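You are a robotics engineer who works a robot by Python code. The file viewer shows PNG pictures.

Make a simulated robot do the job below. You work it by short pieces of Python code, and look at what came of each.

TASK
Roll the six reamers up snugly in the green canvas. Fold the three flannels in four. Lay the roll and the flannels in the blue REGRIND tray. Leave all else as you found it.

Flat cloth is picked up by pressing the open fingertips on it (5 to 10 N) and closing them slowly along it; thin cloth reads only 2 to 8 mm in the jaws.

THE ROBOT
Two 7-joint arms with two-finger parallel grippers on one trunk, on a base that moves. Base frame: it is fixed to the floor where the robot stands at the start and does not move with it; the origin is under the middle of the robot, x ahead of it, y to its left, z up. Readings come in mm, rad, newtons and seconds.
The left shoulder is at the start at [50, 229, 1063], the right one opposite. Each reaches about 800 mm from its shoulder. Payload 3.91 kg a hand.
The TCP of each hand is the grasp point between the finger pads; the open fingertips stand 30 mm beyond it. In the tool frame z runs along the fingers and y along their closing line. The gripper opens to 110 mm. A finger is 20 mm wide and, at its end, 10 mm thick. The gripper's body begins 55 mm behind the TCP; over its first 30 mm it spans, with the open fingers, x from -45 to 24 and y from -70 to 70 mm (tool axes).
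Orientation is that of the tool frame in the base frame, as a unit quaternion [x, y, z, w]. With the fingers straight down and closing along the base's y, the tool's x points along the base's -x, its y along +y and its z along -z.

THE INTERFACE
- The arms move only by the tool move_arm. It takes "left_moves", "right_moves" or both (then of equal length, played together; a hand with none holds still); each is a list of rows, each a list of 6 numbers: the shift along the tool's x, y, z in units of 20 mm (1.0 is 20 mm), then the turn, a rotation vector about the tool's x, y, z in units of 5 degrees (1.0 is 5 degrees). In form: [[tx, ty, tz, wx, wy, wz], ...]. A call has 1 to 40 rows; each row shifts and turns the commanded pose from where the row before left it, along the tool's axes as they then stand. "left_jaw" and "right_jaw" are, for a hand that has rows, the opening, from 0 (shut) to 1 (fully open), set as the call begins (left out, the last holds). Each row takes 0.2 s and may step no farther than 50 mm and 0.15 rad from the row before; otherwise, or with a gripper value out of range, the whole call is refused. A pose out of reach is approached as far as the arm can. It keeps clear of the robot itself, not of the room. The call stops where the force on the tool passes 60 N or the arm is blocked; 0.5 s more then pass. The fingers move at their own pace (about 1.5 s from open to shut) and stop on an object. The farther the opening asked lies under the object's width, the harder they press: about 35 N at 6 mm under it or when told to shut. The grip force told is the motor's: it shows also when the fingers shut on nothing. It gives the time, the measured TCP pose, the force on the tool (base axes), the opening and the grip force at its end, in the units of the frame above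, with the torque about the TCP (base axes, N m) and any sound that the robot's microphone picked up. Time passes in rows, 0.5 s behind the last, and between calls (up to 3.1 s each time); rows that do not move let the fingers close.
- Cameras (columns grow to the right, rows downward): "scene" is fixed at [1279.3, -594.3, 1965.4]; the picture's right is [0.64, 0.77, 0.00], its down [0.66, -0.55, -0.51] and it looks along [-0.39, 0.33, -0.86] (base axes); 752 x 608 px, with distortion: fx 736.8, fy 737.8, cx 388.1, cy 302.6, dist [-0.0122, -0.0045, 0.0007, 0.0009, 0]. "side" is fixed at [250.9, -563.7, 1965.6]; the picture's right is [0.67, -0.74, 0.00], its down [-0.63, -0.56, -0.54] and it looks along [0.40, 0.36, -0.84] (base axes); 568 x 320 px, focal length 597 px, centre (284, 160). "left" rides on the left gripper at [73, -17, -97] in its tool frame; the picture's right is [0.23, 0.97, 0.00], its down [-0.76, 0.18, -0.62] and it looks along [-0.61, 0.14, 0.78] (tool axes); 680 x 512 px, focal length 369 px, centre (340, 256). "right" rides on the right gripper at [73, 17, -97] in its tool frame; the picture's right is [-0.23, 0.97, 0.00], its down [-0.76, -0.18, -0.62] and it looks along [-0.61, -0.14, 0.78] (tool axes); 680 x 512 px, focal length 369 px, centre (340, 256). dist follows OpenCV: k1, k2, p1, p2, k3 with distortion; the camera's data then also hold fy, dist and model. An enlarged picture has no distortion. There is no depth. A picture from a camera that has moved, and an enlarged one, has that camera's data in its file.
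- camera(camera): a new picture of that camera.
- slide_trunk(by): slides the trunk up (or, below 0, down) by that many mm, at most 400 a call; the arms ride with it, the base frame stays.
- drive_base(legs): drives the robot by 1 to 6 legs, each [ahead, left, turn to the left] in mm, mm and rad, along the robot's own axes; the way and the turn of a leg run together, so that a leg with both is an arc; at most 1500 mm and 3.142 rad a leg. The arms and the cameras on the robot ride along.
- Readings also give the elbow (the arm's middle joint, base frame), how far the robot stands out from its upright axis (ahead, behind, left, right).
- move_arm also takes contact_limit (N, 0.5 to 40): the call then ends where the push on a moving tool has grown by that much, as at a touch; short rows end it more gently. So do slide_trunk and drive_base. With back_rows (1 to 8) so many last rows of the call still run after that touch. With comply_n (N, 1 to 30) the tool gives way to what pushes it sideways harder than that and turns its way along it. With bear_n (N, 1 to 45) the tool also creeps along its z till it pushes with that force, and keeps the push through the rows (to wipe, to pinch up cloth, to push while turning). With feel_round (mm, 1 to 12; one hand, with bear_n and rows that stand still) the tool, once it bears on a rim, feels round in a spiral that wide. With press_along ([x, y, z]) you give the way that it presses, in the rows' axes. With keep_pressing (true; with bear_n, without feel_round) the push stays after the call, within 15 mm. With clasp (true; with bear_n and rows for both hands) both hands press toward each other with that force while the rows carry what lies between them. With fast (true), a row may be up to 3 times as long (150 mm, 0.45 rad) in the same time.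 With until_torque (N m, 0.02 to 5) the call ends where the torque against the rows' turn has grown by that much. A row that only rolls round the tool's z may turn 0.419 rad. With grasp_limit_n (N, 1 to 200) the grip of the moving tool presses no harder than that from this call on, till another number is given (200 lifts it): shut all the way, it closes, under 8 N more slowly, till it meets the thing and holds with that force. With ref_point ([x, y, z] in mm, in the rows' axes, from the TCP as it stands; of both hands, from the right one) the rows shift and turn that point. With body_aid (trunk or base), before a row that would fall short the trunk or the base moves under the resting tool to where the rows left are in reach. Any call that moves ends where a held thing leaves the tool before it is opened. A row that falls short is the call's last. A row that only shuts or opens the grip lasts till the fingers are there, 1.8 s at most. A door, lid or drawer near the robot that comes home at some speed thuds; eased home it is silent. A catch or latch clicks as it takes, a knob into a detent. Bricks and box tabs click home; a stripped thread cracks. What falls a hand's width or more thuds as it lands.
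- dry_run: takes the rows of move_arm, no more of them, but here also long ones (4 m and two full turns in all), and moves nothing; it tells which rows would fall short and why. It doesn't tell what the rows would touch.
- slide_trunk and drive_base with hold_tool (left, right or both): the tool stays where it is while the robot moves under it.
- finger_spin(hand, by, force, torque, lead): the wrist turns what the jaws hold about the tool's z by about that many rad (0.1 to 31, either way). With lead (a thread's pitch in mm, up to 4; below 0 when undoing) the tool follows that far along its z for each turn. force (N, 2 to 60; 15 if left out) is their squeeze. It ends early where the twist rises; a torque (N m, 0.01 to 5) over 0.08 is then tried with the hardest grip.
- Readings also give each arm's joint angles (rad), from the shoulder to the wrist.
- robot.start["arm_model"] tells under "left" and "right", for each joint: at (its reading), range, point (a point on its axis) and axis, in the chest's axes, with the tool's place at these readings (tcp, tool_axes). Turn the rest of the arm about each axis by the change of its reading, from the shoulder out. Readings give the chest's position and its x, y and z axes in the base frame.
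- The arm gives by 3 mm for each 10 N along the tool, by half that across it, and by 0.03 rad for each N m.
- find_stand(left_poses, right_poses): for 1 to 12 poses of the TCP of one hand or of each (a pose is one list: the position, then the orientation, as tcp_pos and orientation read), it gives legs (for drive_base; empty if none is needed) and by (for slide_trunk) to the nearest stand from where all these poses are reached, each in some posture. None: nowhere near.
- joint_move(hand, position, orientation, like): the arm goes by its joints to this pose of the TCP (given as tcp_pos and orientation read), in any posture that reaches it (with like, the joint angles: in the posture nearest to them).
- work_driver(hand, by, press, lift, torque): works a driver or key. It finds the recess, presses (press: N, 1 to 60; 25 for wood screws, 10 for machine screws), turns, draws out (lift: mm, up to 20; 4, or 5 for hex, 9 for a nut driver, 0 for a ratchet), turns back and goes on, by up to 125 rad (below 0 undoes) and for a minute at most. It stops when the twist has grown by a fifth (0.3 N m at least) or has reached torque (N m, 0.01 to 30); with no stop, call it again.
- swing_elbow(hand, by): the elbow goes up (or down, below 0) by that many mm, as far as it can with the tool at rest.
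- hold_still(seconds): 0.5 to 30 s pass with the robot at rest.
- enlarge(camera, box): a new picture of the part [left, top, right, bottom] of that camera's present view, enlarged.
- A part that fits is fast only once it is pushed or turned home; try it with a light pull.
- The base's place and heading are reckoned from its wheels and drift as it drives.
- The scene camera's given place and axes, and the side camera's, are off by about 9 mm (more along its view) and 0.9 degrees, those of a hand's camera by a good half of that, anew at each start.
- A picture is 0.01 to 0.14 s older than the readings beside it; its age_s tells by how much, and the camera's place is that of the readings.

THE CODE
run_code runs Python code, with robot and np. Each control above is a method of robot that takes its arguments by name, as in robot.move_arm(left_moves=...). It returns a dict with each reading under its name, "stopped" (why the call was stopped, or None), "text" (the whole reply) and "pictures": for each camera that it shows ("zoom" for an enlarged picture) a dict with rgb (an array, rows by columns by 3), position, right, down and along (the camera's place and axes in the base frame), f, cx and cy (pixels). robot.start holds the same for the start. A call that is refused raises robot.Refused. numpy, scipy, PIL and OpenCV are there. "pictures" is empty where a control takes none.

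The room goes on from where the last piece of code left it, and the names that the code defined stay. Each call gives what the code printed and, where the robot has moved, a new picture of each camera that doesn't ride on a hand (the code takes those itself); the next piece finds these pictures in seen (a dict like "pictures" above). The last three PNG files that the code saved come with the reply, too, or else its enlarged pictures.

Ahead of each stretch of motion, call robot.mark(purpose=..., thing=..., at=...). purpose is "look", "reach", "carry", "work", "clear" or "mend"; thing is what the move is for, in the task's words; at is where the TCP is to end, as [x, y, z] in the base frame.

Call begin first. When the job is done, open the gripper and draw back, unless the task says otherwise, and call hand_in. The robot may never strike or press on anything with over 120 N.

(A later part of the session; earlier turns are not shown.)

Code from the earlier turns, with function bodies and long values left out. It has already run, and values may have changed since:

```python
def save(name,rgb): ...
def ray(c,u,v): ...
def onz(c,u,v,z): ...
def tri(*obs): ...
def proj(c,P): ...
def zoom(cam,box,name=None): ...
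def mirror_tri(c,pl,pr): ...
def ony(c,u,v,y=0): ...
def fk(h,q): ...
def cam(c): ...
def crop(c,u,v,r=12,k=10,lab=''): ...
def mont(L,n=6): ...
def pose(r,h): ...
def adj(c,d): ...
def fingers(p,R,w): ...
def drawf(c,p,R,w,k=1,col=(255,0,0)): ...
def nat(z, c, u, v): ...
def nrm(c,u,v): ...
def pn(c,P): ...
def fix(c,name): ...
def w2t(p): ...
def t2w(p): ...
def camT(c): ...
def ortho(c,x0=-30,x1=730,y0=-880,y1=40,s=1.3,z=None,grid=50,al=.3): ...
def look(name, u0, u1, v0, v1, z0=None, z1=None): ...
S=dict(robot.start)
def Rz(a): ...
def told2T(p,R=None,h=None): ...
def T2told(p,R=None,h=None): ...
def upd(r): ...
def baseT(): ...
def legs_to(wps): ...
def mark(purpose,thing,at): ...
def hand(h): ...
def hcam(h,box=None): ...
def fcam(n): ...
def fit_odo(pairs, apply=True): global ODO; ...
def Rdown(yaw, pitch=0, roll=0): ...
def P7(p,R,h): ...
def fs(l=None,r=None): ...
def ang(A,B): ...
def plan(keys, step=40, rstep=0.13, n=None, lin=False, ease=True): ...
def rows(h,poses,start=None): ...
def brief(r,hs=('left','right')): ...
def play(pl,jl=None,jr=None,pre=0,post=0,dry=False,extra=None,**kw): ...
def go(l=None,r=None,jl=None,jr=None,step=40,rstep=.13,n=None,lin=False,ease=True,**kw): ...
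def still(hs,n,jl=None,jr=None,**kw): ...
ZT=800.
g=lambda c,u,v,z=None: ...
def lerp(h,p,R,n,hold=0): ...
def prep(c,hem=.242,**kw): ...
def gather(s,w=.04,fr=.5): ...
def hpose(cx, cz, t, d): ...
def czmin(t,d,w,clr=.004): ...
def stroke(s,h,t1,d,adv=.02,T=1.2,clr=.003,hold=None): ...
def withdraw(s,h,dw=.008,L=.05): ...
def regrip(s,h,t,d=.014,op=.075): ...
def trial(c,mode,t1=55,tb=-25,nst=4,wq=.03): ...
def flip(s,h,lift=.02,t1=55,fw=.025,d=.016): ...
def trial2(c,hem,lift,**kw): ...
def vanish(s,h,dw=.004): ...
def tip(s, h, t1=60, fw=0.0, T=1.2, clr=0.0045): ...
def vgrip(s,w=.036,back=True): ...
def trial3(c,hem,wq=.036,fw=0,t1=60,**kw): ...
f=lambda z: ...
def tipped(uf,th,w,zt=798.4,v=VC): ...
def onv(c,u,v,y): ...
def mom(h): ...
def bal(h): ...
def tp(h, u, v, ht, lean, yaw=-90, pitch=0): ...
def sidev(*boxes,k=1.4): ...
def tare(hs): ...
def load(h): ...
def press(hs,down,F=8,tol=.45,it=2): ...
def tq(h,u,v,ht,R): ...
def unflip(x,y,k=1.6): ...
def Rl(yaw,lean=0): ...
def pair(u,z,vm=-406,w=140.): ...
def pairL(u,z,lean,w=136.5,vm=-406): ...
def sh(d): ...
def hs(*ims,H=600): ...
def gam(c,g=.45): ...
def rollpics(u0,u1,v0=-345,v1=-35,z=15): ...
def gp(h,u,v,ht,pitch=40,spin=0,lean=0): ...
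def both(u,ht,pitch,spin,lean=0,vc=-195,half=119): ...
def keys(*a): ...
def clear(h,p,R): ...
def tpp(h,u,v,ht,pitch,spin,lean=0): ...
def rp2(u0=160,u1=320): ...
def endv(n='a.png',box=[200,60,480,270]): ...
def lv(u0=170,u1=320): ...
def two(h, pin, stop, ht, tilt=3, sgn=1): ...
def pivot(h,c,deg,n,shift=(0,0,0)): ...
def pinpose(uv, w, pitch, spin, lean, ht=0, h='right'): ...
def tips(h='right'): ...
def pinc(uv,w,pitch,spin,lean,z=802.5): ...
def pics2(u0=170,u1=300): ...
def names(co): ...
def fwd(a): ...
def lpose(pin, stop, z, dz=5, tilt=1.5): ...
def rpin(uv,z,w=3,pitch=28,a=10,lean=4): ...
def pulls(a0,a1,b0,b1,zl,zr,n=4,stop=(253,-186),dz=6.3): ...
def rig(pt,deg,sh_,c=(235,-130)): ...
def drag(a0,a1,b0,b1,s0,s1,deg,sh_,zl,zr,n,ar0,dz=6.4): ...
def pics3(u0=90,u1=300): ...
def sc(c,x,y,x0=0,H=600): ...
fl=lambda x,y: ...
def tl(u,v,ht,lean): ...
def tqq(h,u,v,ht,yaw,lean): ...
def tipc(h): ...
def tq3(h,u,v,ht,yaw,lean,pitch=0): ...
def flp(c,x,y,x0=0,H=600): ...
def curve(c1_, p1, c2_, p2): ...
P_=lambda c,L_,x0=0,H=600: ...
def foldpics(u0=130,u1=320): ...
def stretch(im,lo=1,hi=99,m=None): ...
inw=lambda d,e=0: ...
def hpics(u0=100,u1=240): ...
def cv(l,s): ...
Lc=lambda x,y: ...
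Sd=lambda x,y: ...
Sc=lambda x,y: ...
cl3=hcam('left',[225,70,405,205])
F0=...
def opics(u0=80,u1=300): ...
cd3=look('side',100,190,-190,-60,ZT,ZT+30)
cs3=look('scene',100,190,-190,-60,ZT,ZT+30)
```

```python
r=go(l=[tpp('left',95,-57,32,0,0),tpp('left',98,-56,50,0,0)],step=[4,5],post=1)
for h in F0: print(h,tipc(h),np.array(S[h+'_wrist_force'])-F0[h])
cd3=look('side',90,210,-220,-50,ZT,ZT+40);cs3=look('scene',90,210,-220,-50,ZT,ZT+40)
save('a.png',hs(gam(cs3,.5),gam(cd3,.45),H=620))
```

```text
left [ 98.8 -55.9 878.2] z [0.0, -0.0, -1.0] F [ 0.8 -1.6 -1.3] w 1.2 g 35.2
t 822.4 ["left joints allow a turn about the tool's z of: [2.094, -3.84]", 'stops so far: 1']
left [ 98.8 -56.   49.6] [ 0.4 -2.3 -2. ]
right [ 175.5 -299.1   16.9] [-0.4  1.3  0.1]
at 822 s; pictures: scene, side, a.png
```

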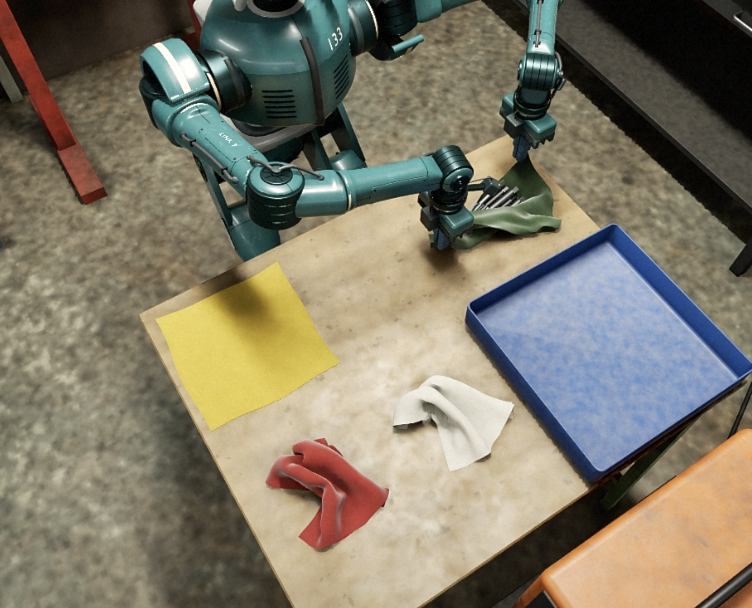

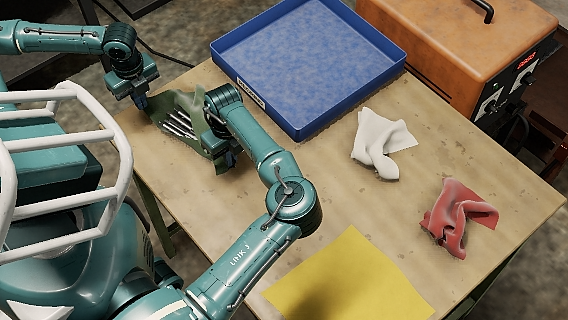

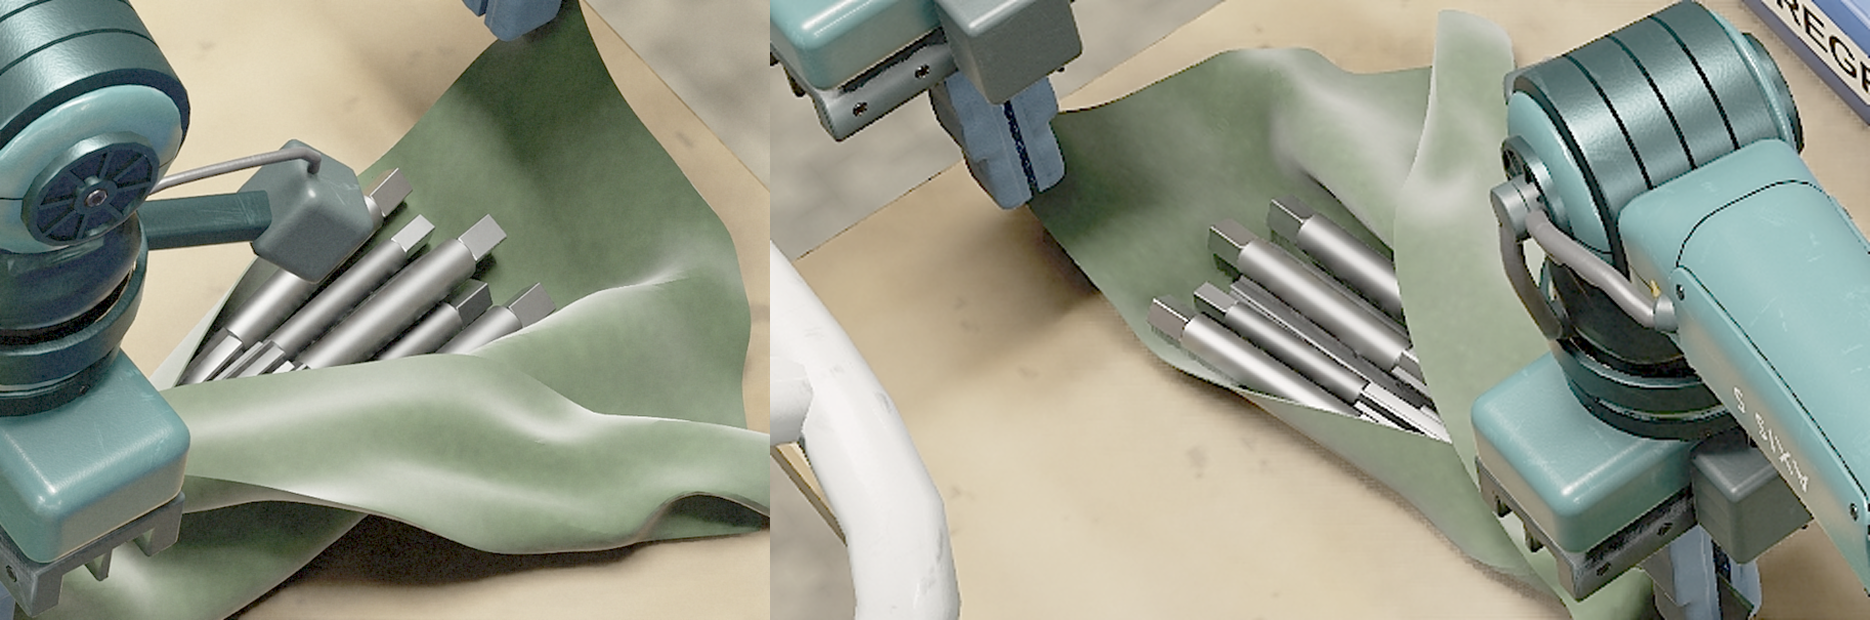

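```python
r=go(l=[tpp('left',104,-54,66,0,0),tpp('left',138,-46,76,0,0)],step=[5,7],post=1)
for h in F0: print(h,tipc(h),np.array(S[h+'_wrist_force'])-F0[h])
cd3=look('side',90,230,-240,-40,ZT,ZT+50);cs3=look('scene',90,230,-240,-40,ZT,ZT+50)
save('a.png',hs(gam(cs3,.5),gam(cd3,.45),H=620));save('b.png',hs(gam(hcam('right'),.5),gam(hcam('left'),.4)))
```

```text
left [137.5 -46.3 905. ] z [0.0, -0.0, -1.0] F [ 0.1 -1.9 -1.7] w 1.2 g 34.8
t 824.8 ["left joints allow a turn about the tool's z of: [2.094, -3.84]", 'stops so far: 1']
left [137.5 -46.4  76.4] [-0.3 -2.5 -2.4]
right [ 175.5 -299.2   16.9] [-0.4  1.2  0. ]
at 825 s; pictures: scene, side, a.png, b.png
```

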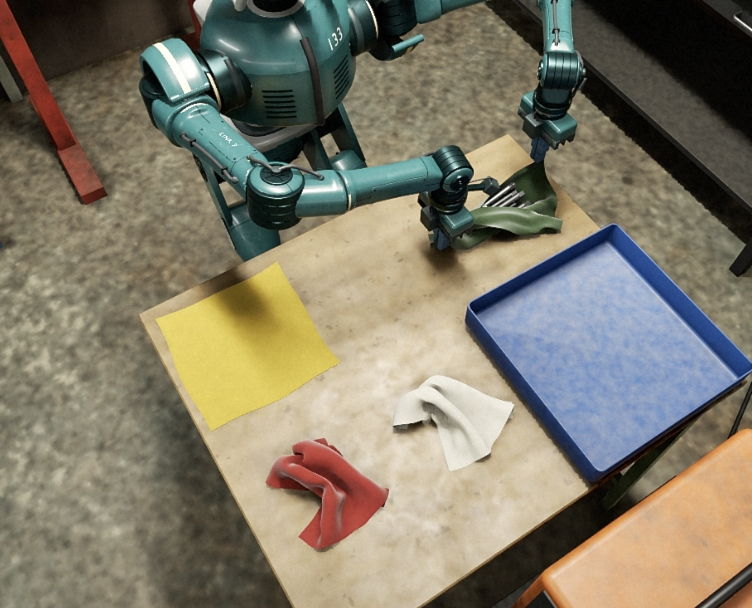

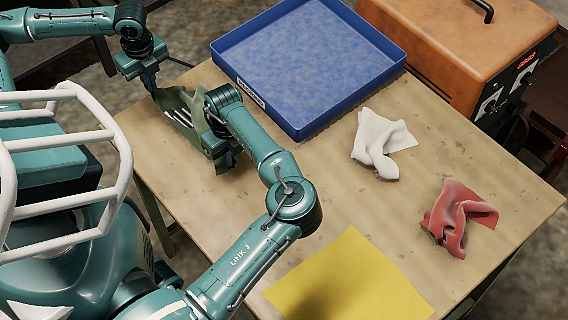

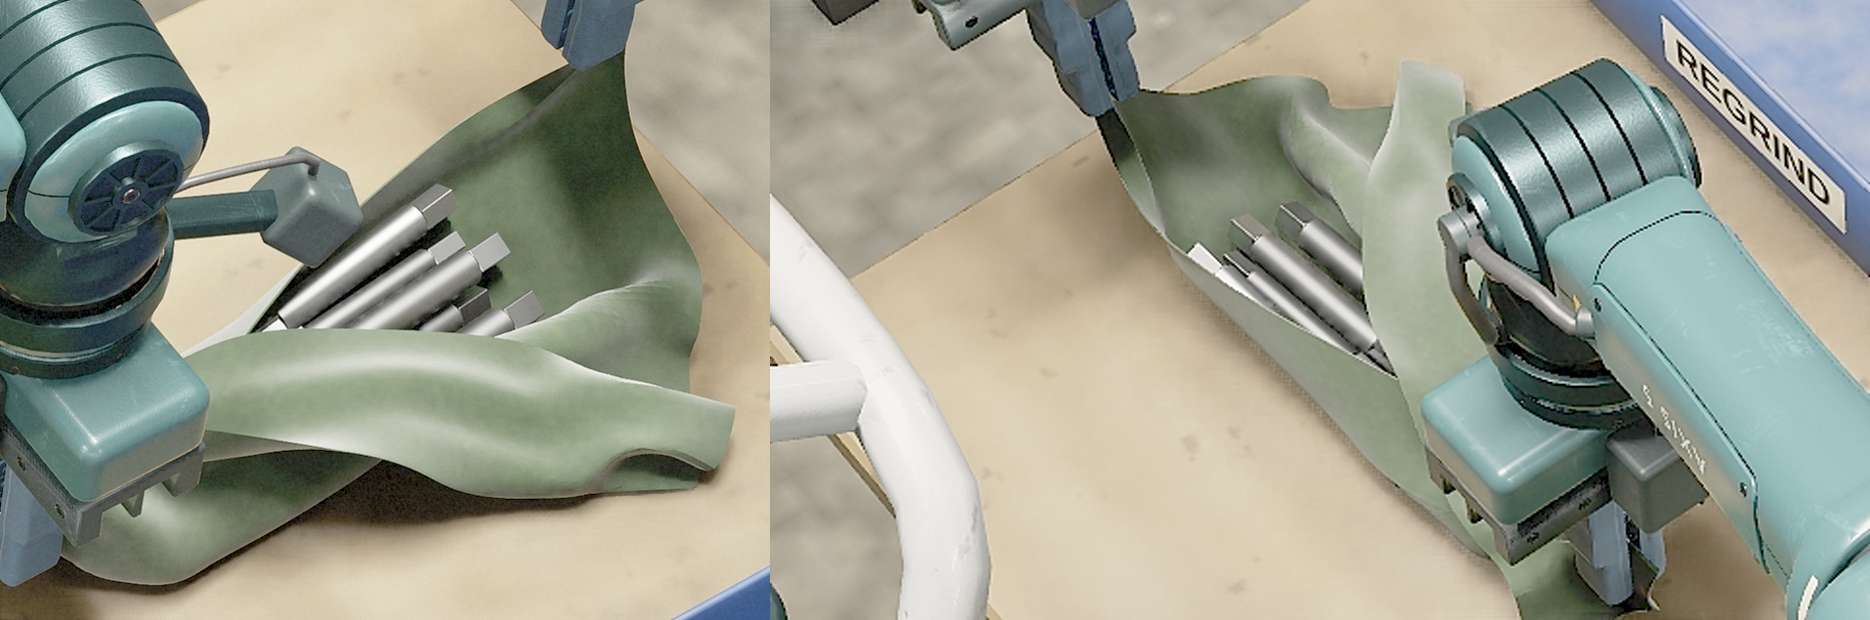

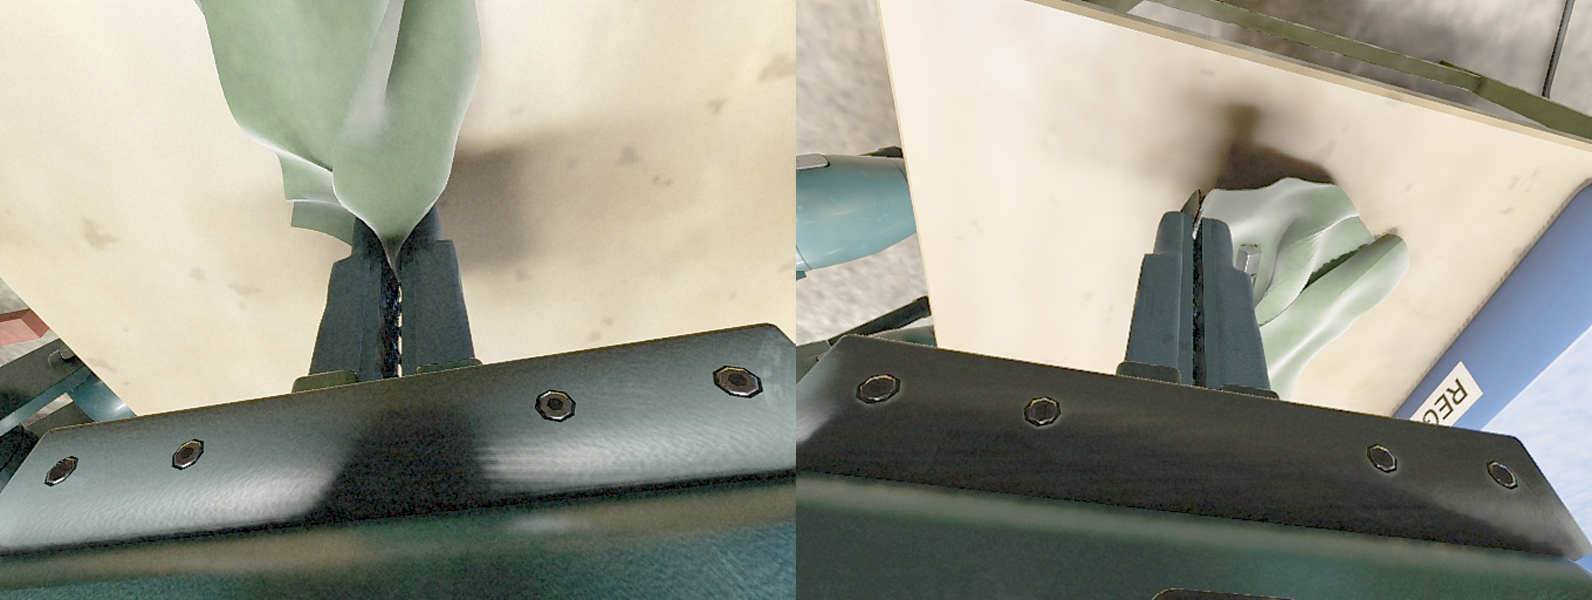

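```python
r=go(l=[tpp('left',172,-41,78,0,0),tpp('left',200,-40,68,0,0)],step=[7,7],post=1)
for h in F0: print(h,tipc(h),np.array(S[h+'_wrist_force'])-F0[h])
cd3=look('side',110,260,-250,-30,ZT,ZT+50);cs3=look('scene',110,260,-250,-30,ZT,ZT+50)
save('a.png',hs(gam(cs3,.5),gam(cd3,.45),H=620));save('b.png',hs(gam(hcam('right'),.5),gam(hcam('left'),.4)))
```

```text
left [199.7 -39.3 896.8] z [0.0, 0.0, -1.0] F [-0.6 -1.6 -0.4] w 1.2 g 35.1
t 827.5 ["left joints allow a turn about the tool's z of: [1.92, -4.014]", 'stops so far: 1']
left [199.7 -39.3  68.2] [-1.  -2.1 -1.1]
right [ 175.4 -299.2   16.9] [-0.3  1.1  0. ]
at 829 s; pictures: scene, side, a.png, b.png
```

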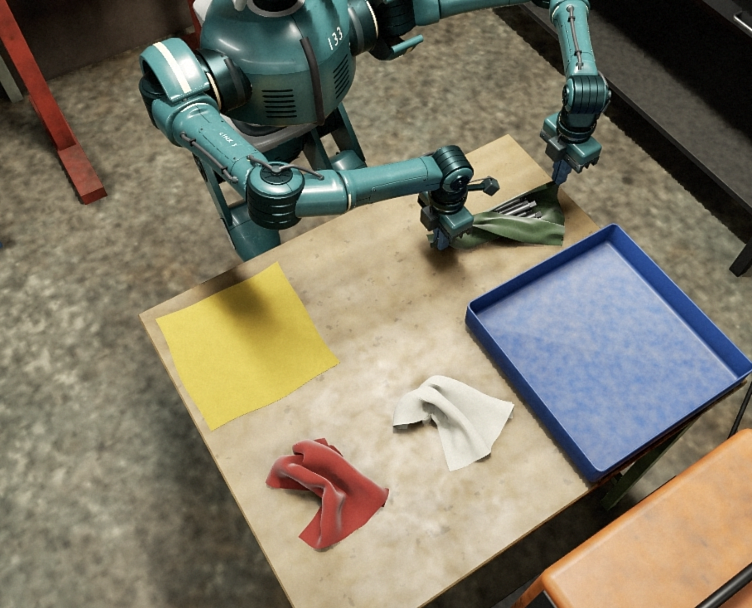

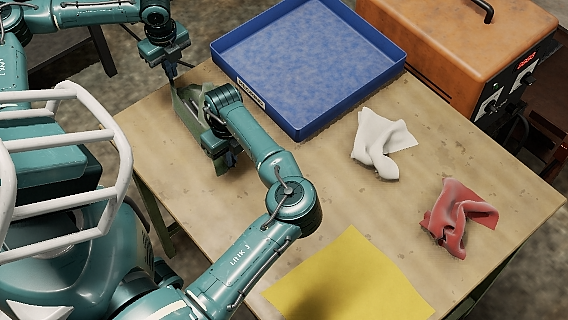

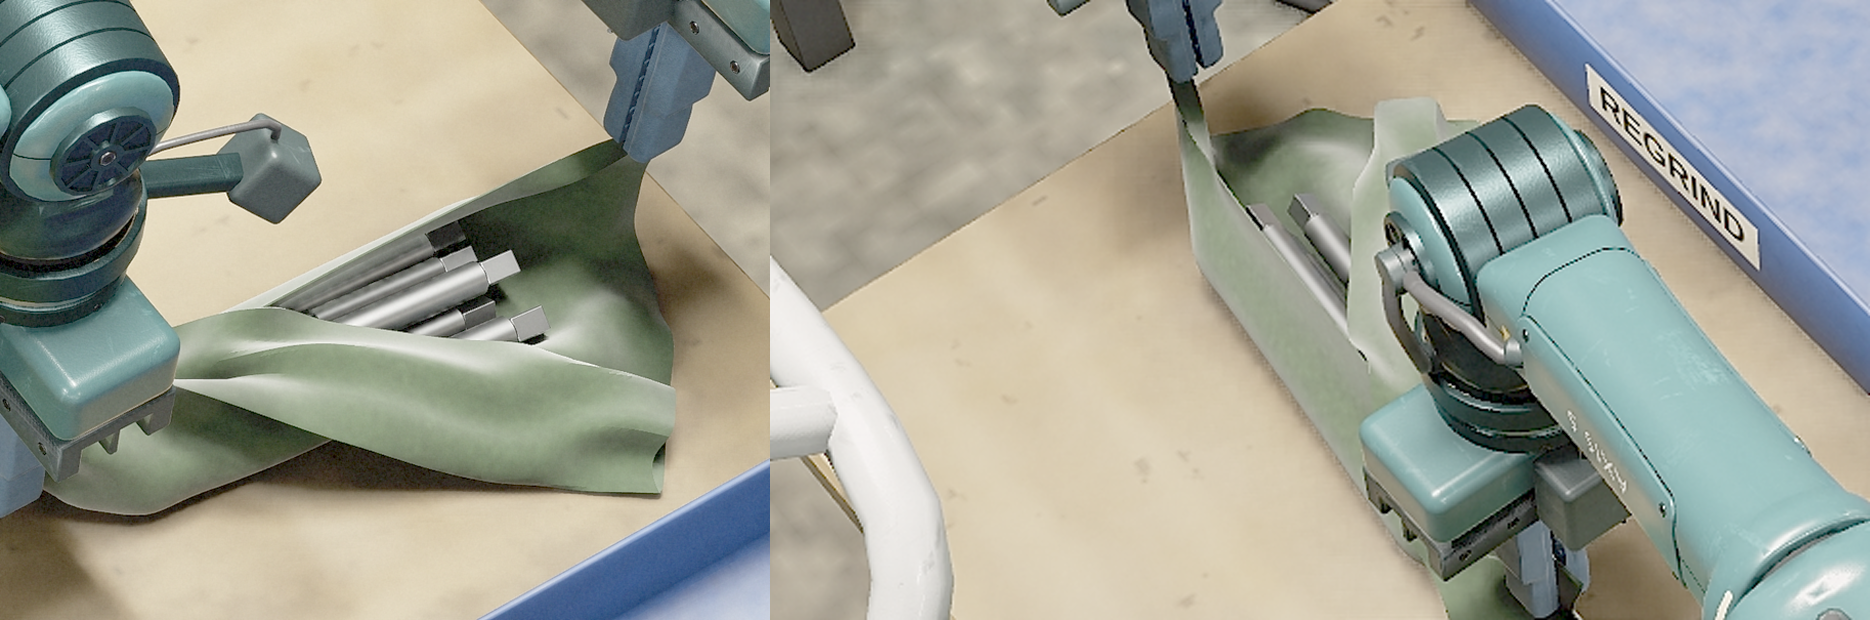

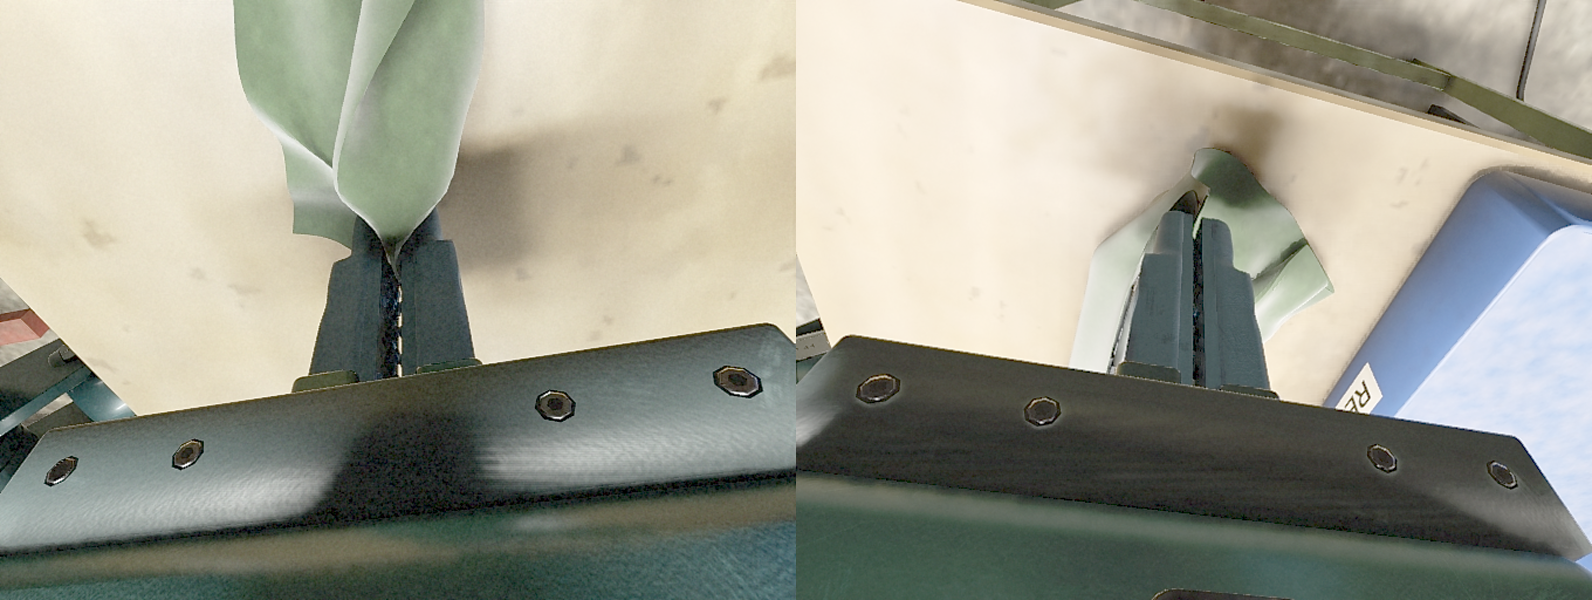

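```python
r=go(l=[tpp('left',232,-40,54,0,0),tpp('left',256,-43,34,0,0)],step=[7,7],post=1)
for h in F0: print(h,tipc(h),np.array(S[h+'_wrist_force'])-F0[h])
cd3=look('side',130,290,-270,-30,ZT,ZT+40);cs3=look('scene',130,290,-270,-30,ZT,ZT+40)
save('a.png',hs(gam(cs3,.5),gam(cd3,.45),H=620));save('b.png',hs(gam(hcam('right'),.5),gam(hcam('left'),.4)))
save('c.png',gam({'rgb':ortho(cs3,130,300,-290,-20,5,ZT+15,10,.12)},.5))
```

```text
left [255.6 -42.6 863.2] z [-0.0, 0.0, -1.0] F [-1.4 -2.   0.3] w 1.2 g 34.7
t 831.4 ["left joints allow a turn about the tool's z of: [1.92, -4.014]", 'stops so far: 1']
left [255.5 -42.5  34.6] [-1.8 -2.4 -0.4]
right [ 175.4 -299.    17.1] [-0.2  1.7  0.4]
at 833 s; pictures: scene, side, a.png, b.png, c.png
```

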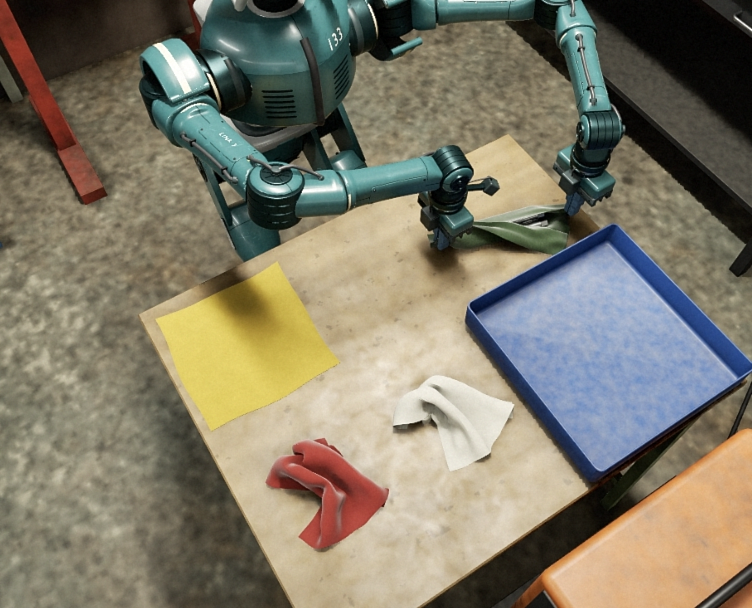

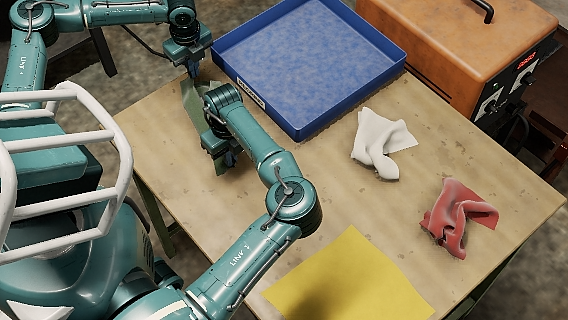

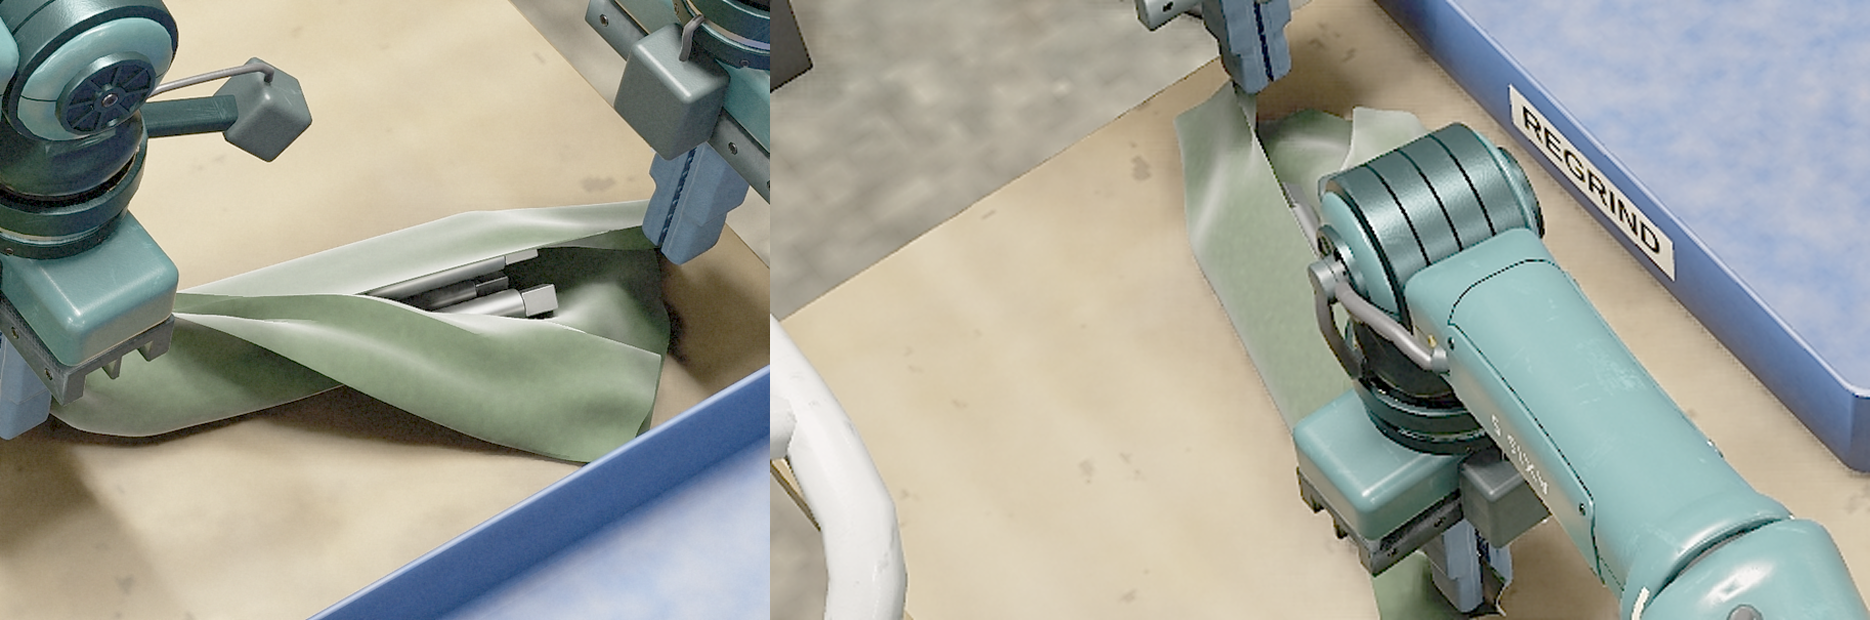

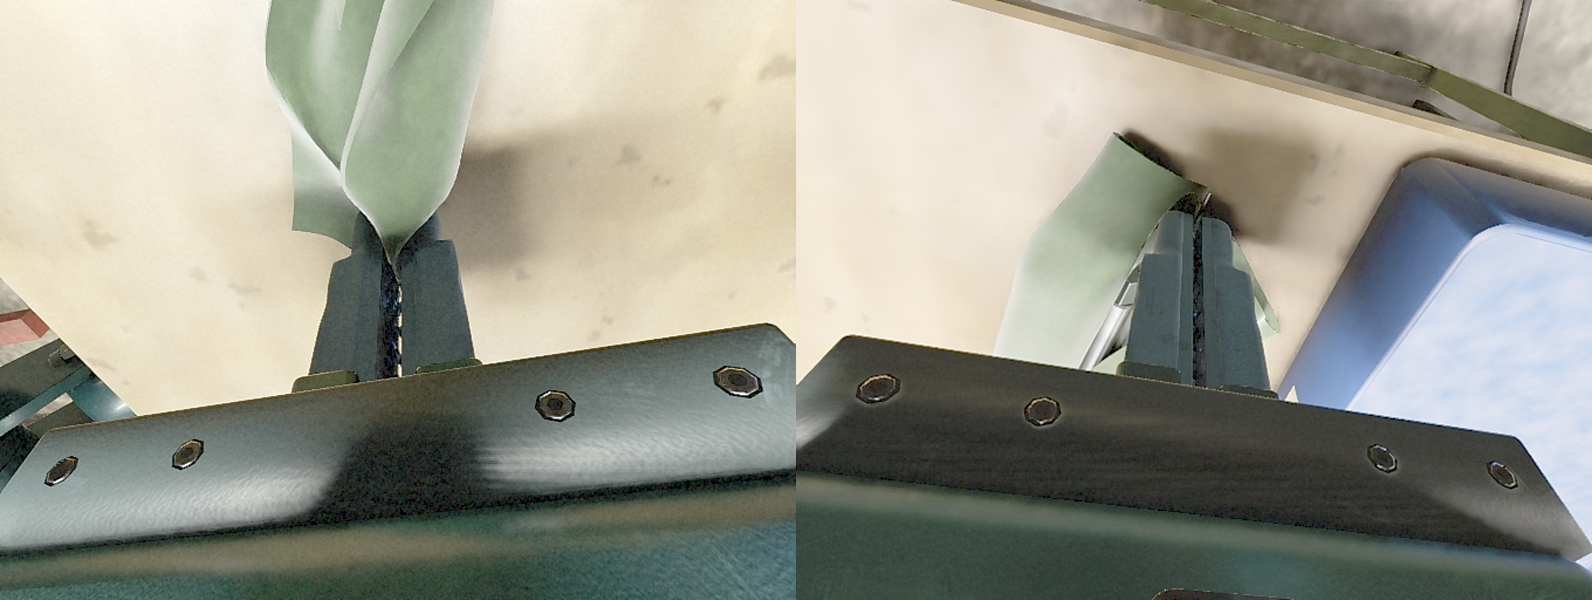

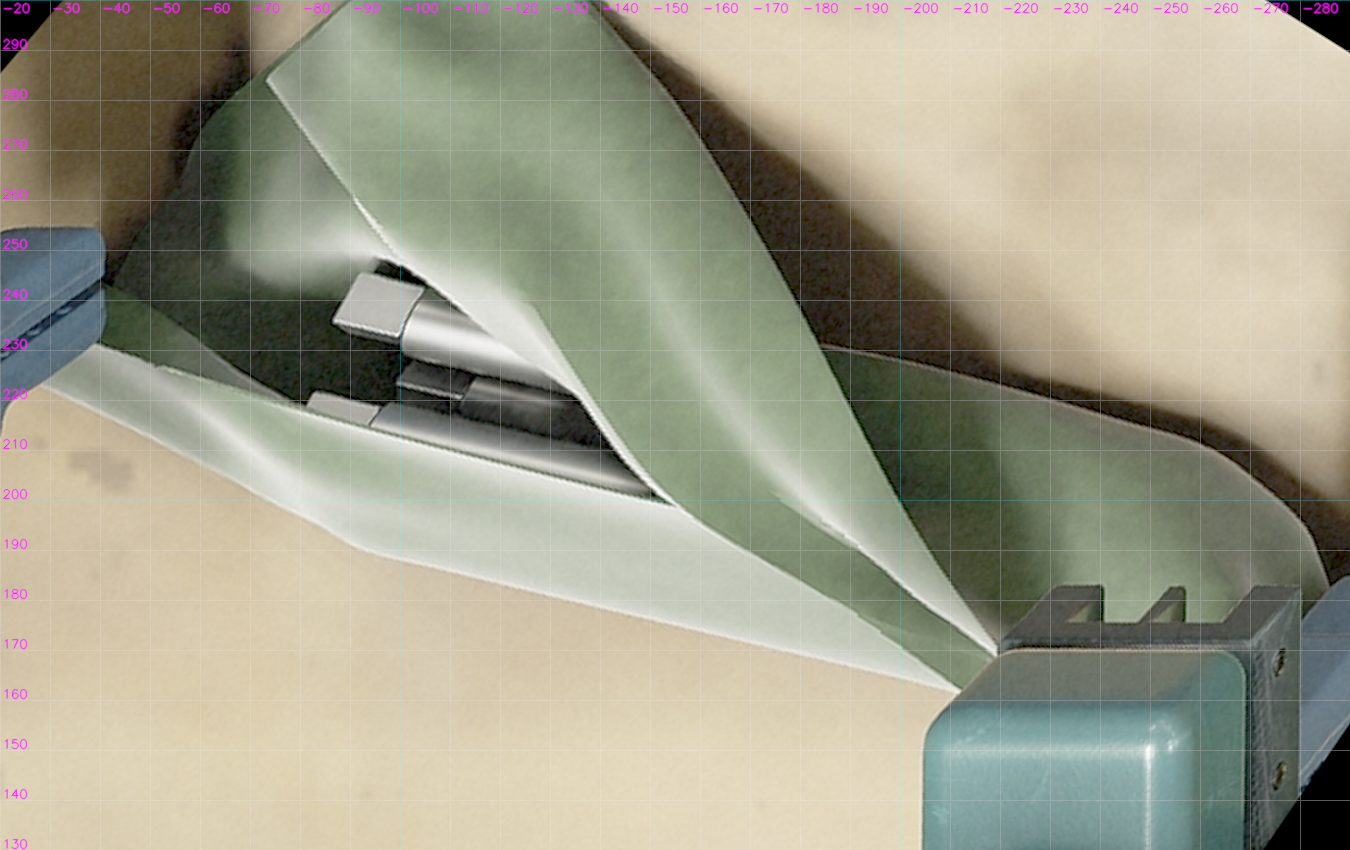

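```python
r=go(l=[tpp('left',232,-44,68,0,0),tpp('left',200,-50,100,0,0)],step=[9,8],post=1)
for h in F0: print(h,tipc(h),np.array(S[h+'_wrist_force'])-F0[h])
cd3=look('side',130,290,-270,-30,ZT,ZT+70);cs3=look('scene',130,290,-270,-30,ZT,ZT+70)
save('a.png',hs(gam(cs3,.5),gam(cd3,.45),H=620));save('b.png',hs(gam(hcam('right'),.5),gam(hcam('left'),.4)))
save('c.png',gam({'rgb':ortho(cs3,130,300,-290,-20,5,ZT+15,10,.12)},.5))
```

```text
left [200.  -50.3 928.1] z [0.0, -0.0, -1.0] F [ 0.4 -1.1 -1.1] w 1.2 g 35.3
t 839.6 ["left joints allow a turn about the tool's z of: [1.92, -4.014]", 'stops so far: 1']
left [200.  -50.4  99.5] [ 0.1 -1.7 -1.8]
right [ 175.6 -299.4   17. ] [-0.2  0.6  0.3]
at 840 s; pictures: scene, side, a.png, b.png, c.png
```

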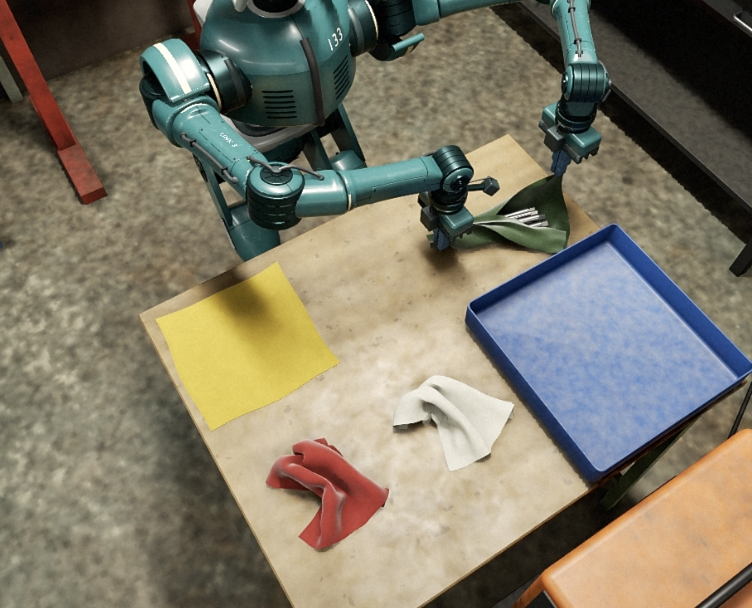

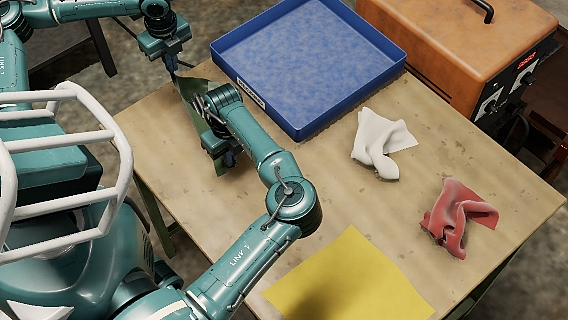

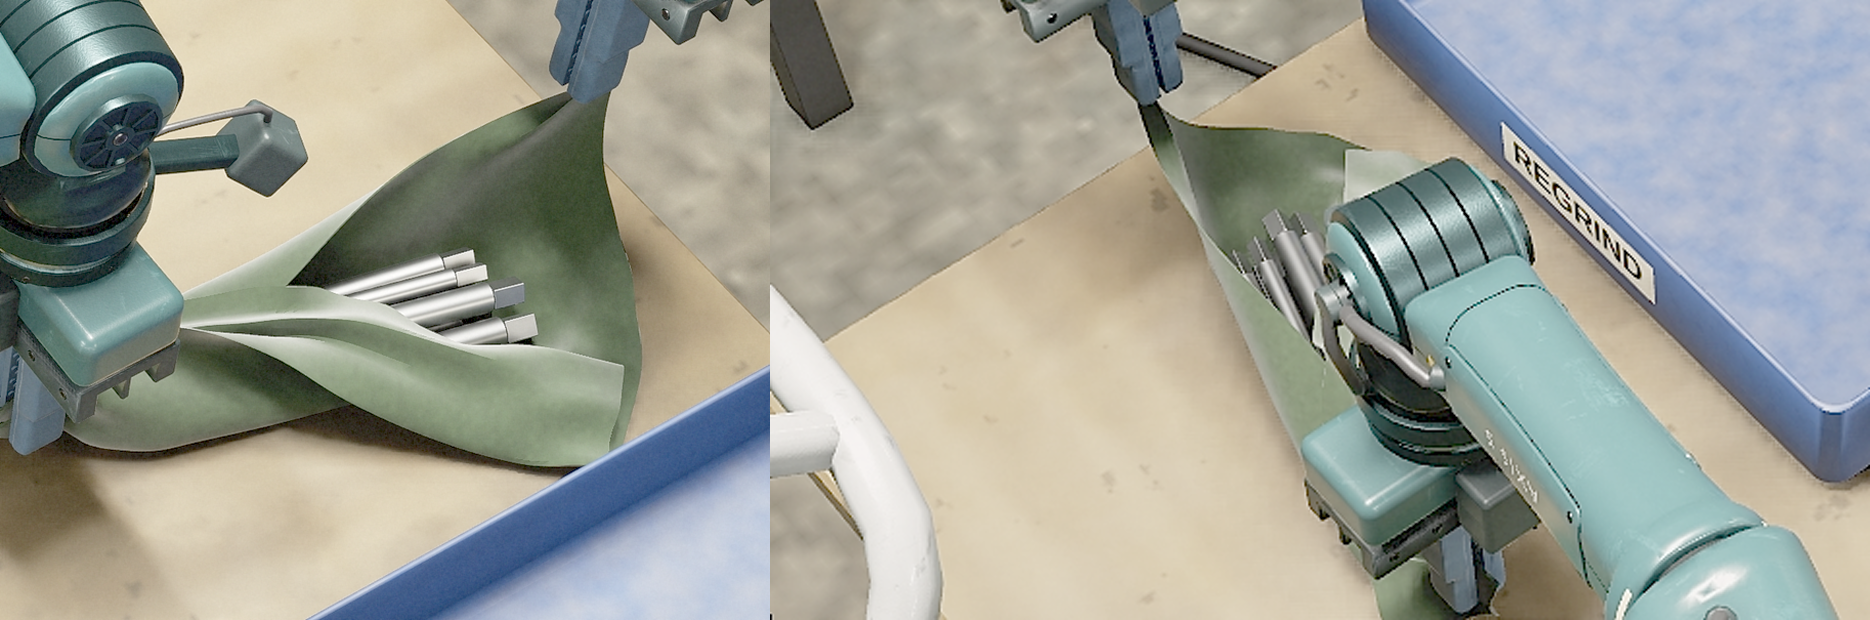

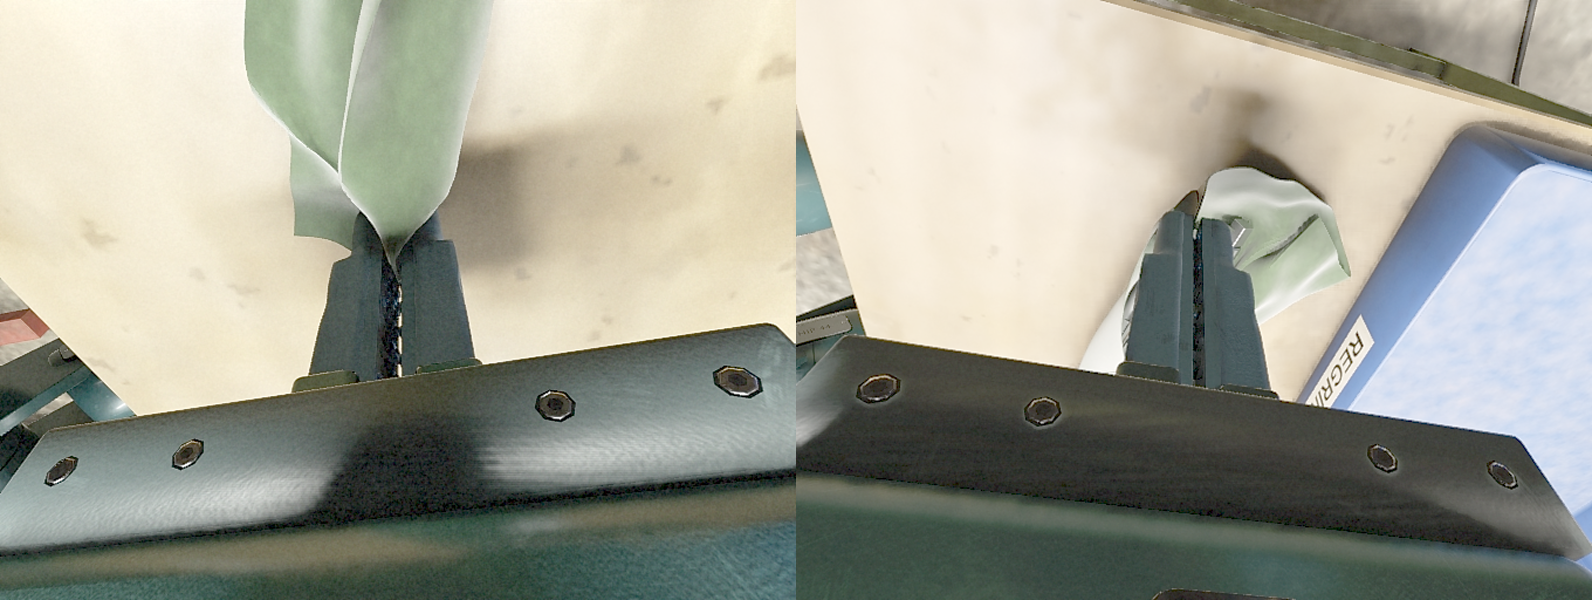

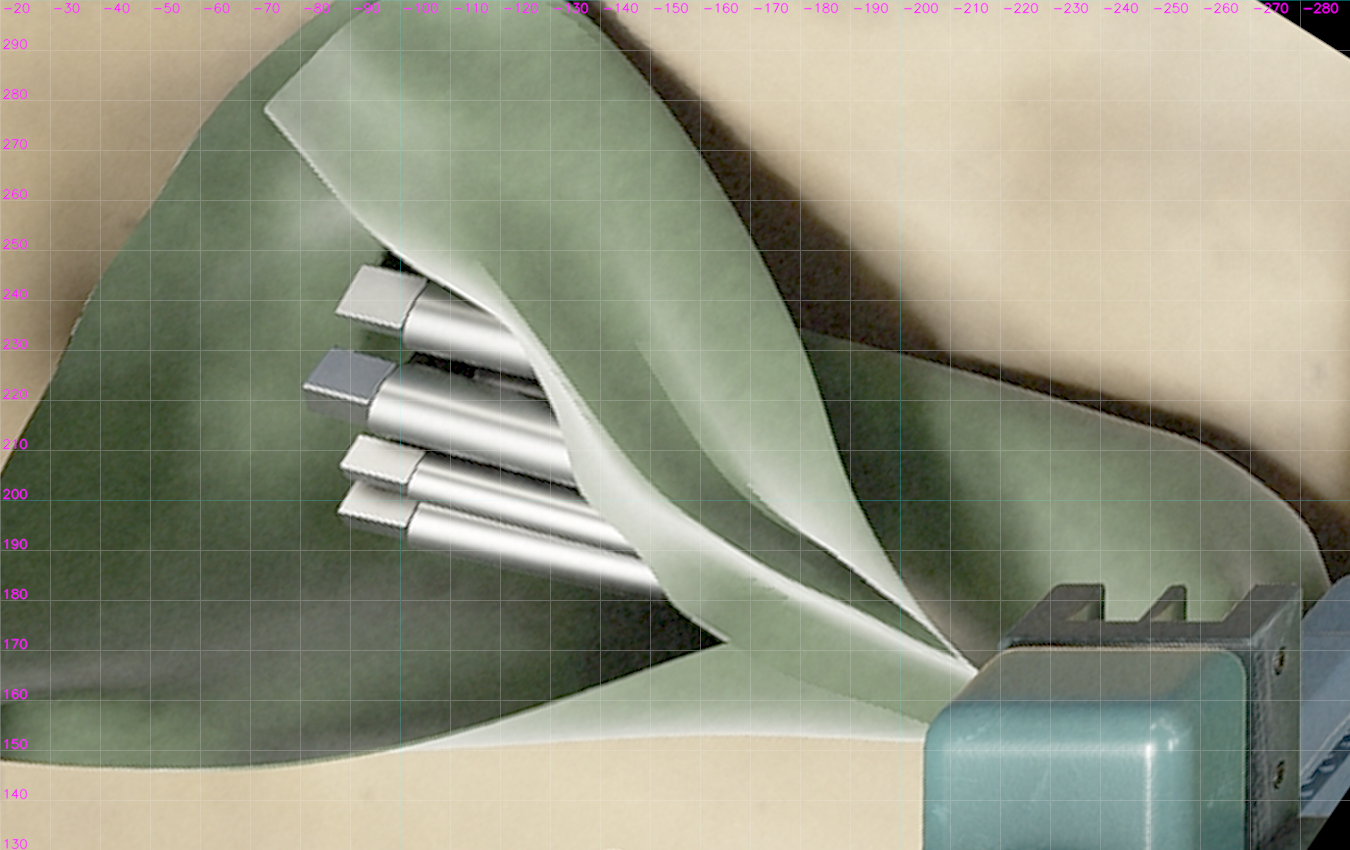

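```python
r=go(l=[tpp('left',188,-53,112,0,0),tpp('left',222,-44,86,0,0),tpp('left',252,-42,46,0,0),tpp('left',260,-43,27,0,0)],step=[7,12,11,7],post=1)
for h in F0: print(h,tipc(h),np.array(S[h+'_wrist_force'])-F0[h])
cd3=look('side',130,290,-270,-30,ZT,ZT+40);cs3=look('scene',130,290,-270,-30,ZT,ZT+40)
save('a.png',hs(gam(cs3,.5),gam(cd3,.45),H=620));save('b.png',hs(gam(hcam('right'),.5),gam(hcam('left'),.4)))
save('c.png',gam({'rgb':ortho(cs3,130,300,-290,-20,5,ZT+20,10,.12)},.5))
```

```text
left [260.2 -43.  856.5] z [-0.0, 0.0, -1.0] F [-1.2 -2.   1.1] w 1.2 g 35.2
t 843.1 ["left joints allow a turn about the tool's z of: [1.745, -4.014]", 'stops so far: 1']
left [260.1 -42.9  27.9] [-1.6 -2.5  0.4]
right [ 175.5 -299.2   17.1] [0.1 1.6 0.3]
at 843 s; pictures: scene, side, a.png, b.png, c.png
```

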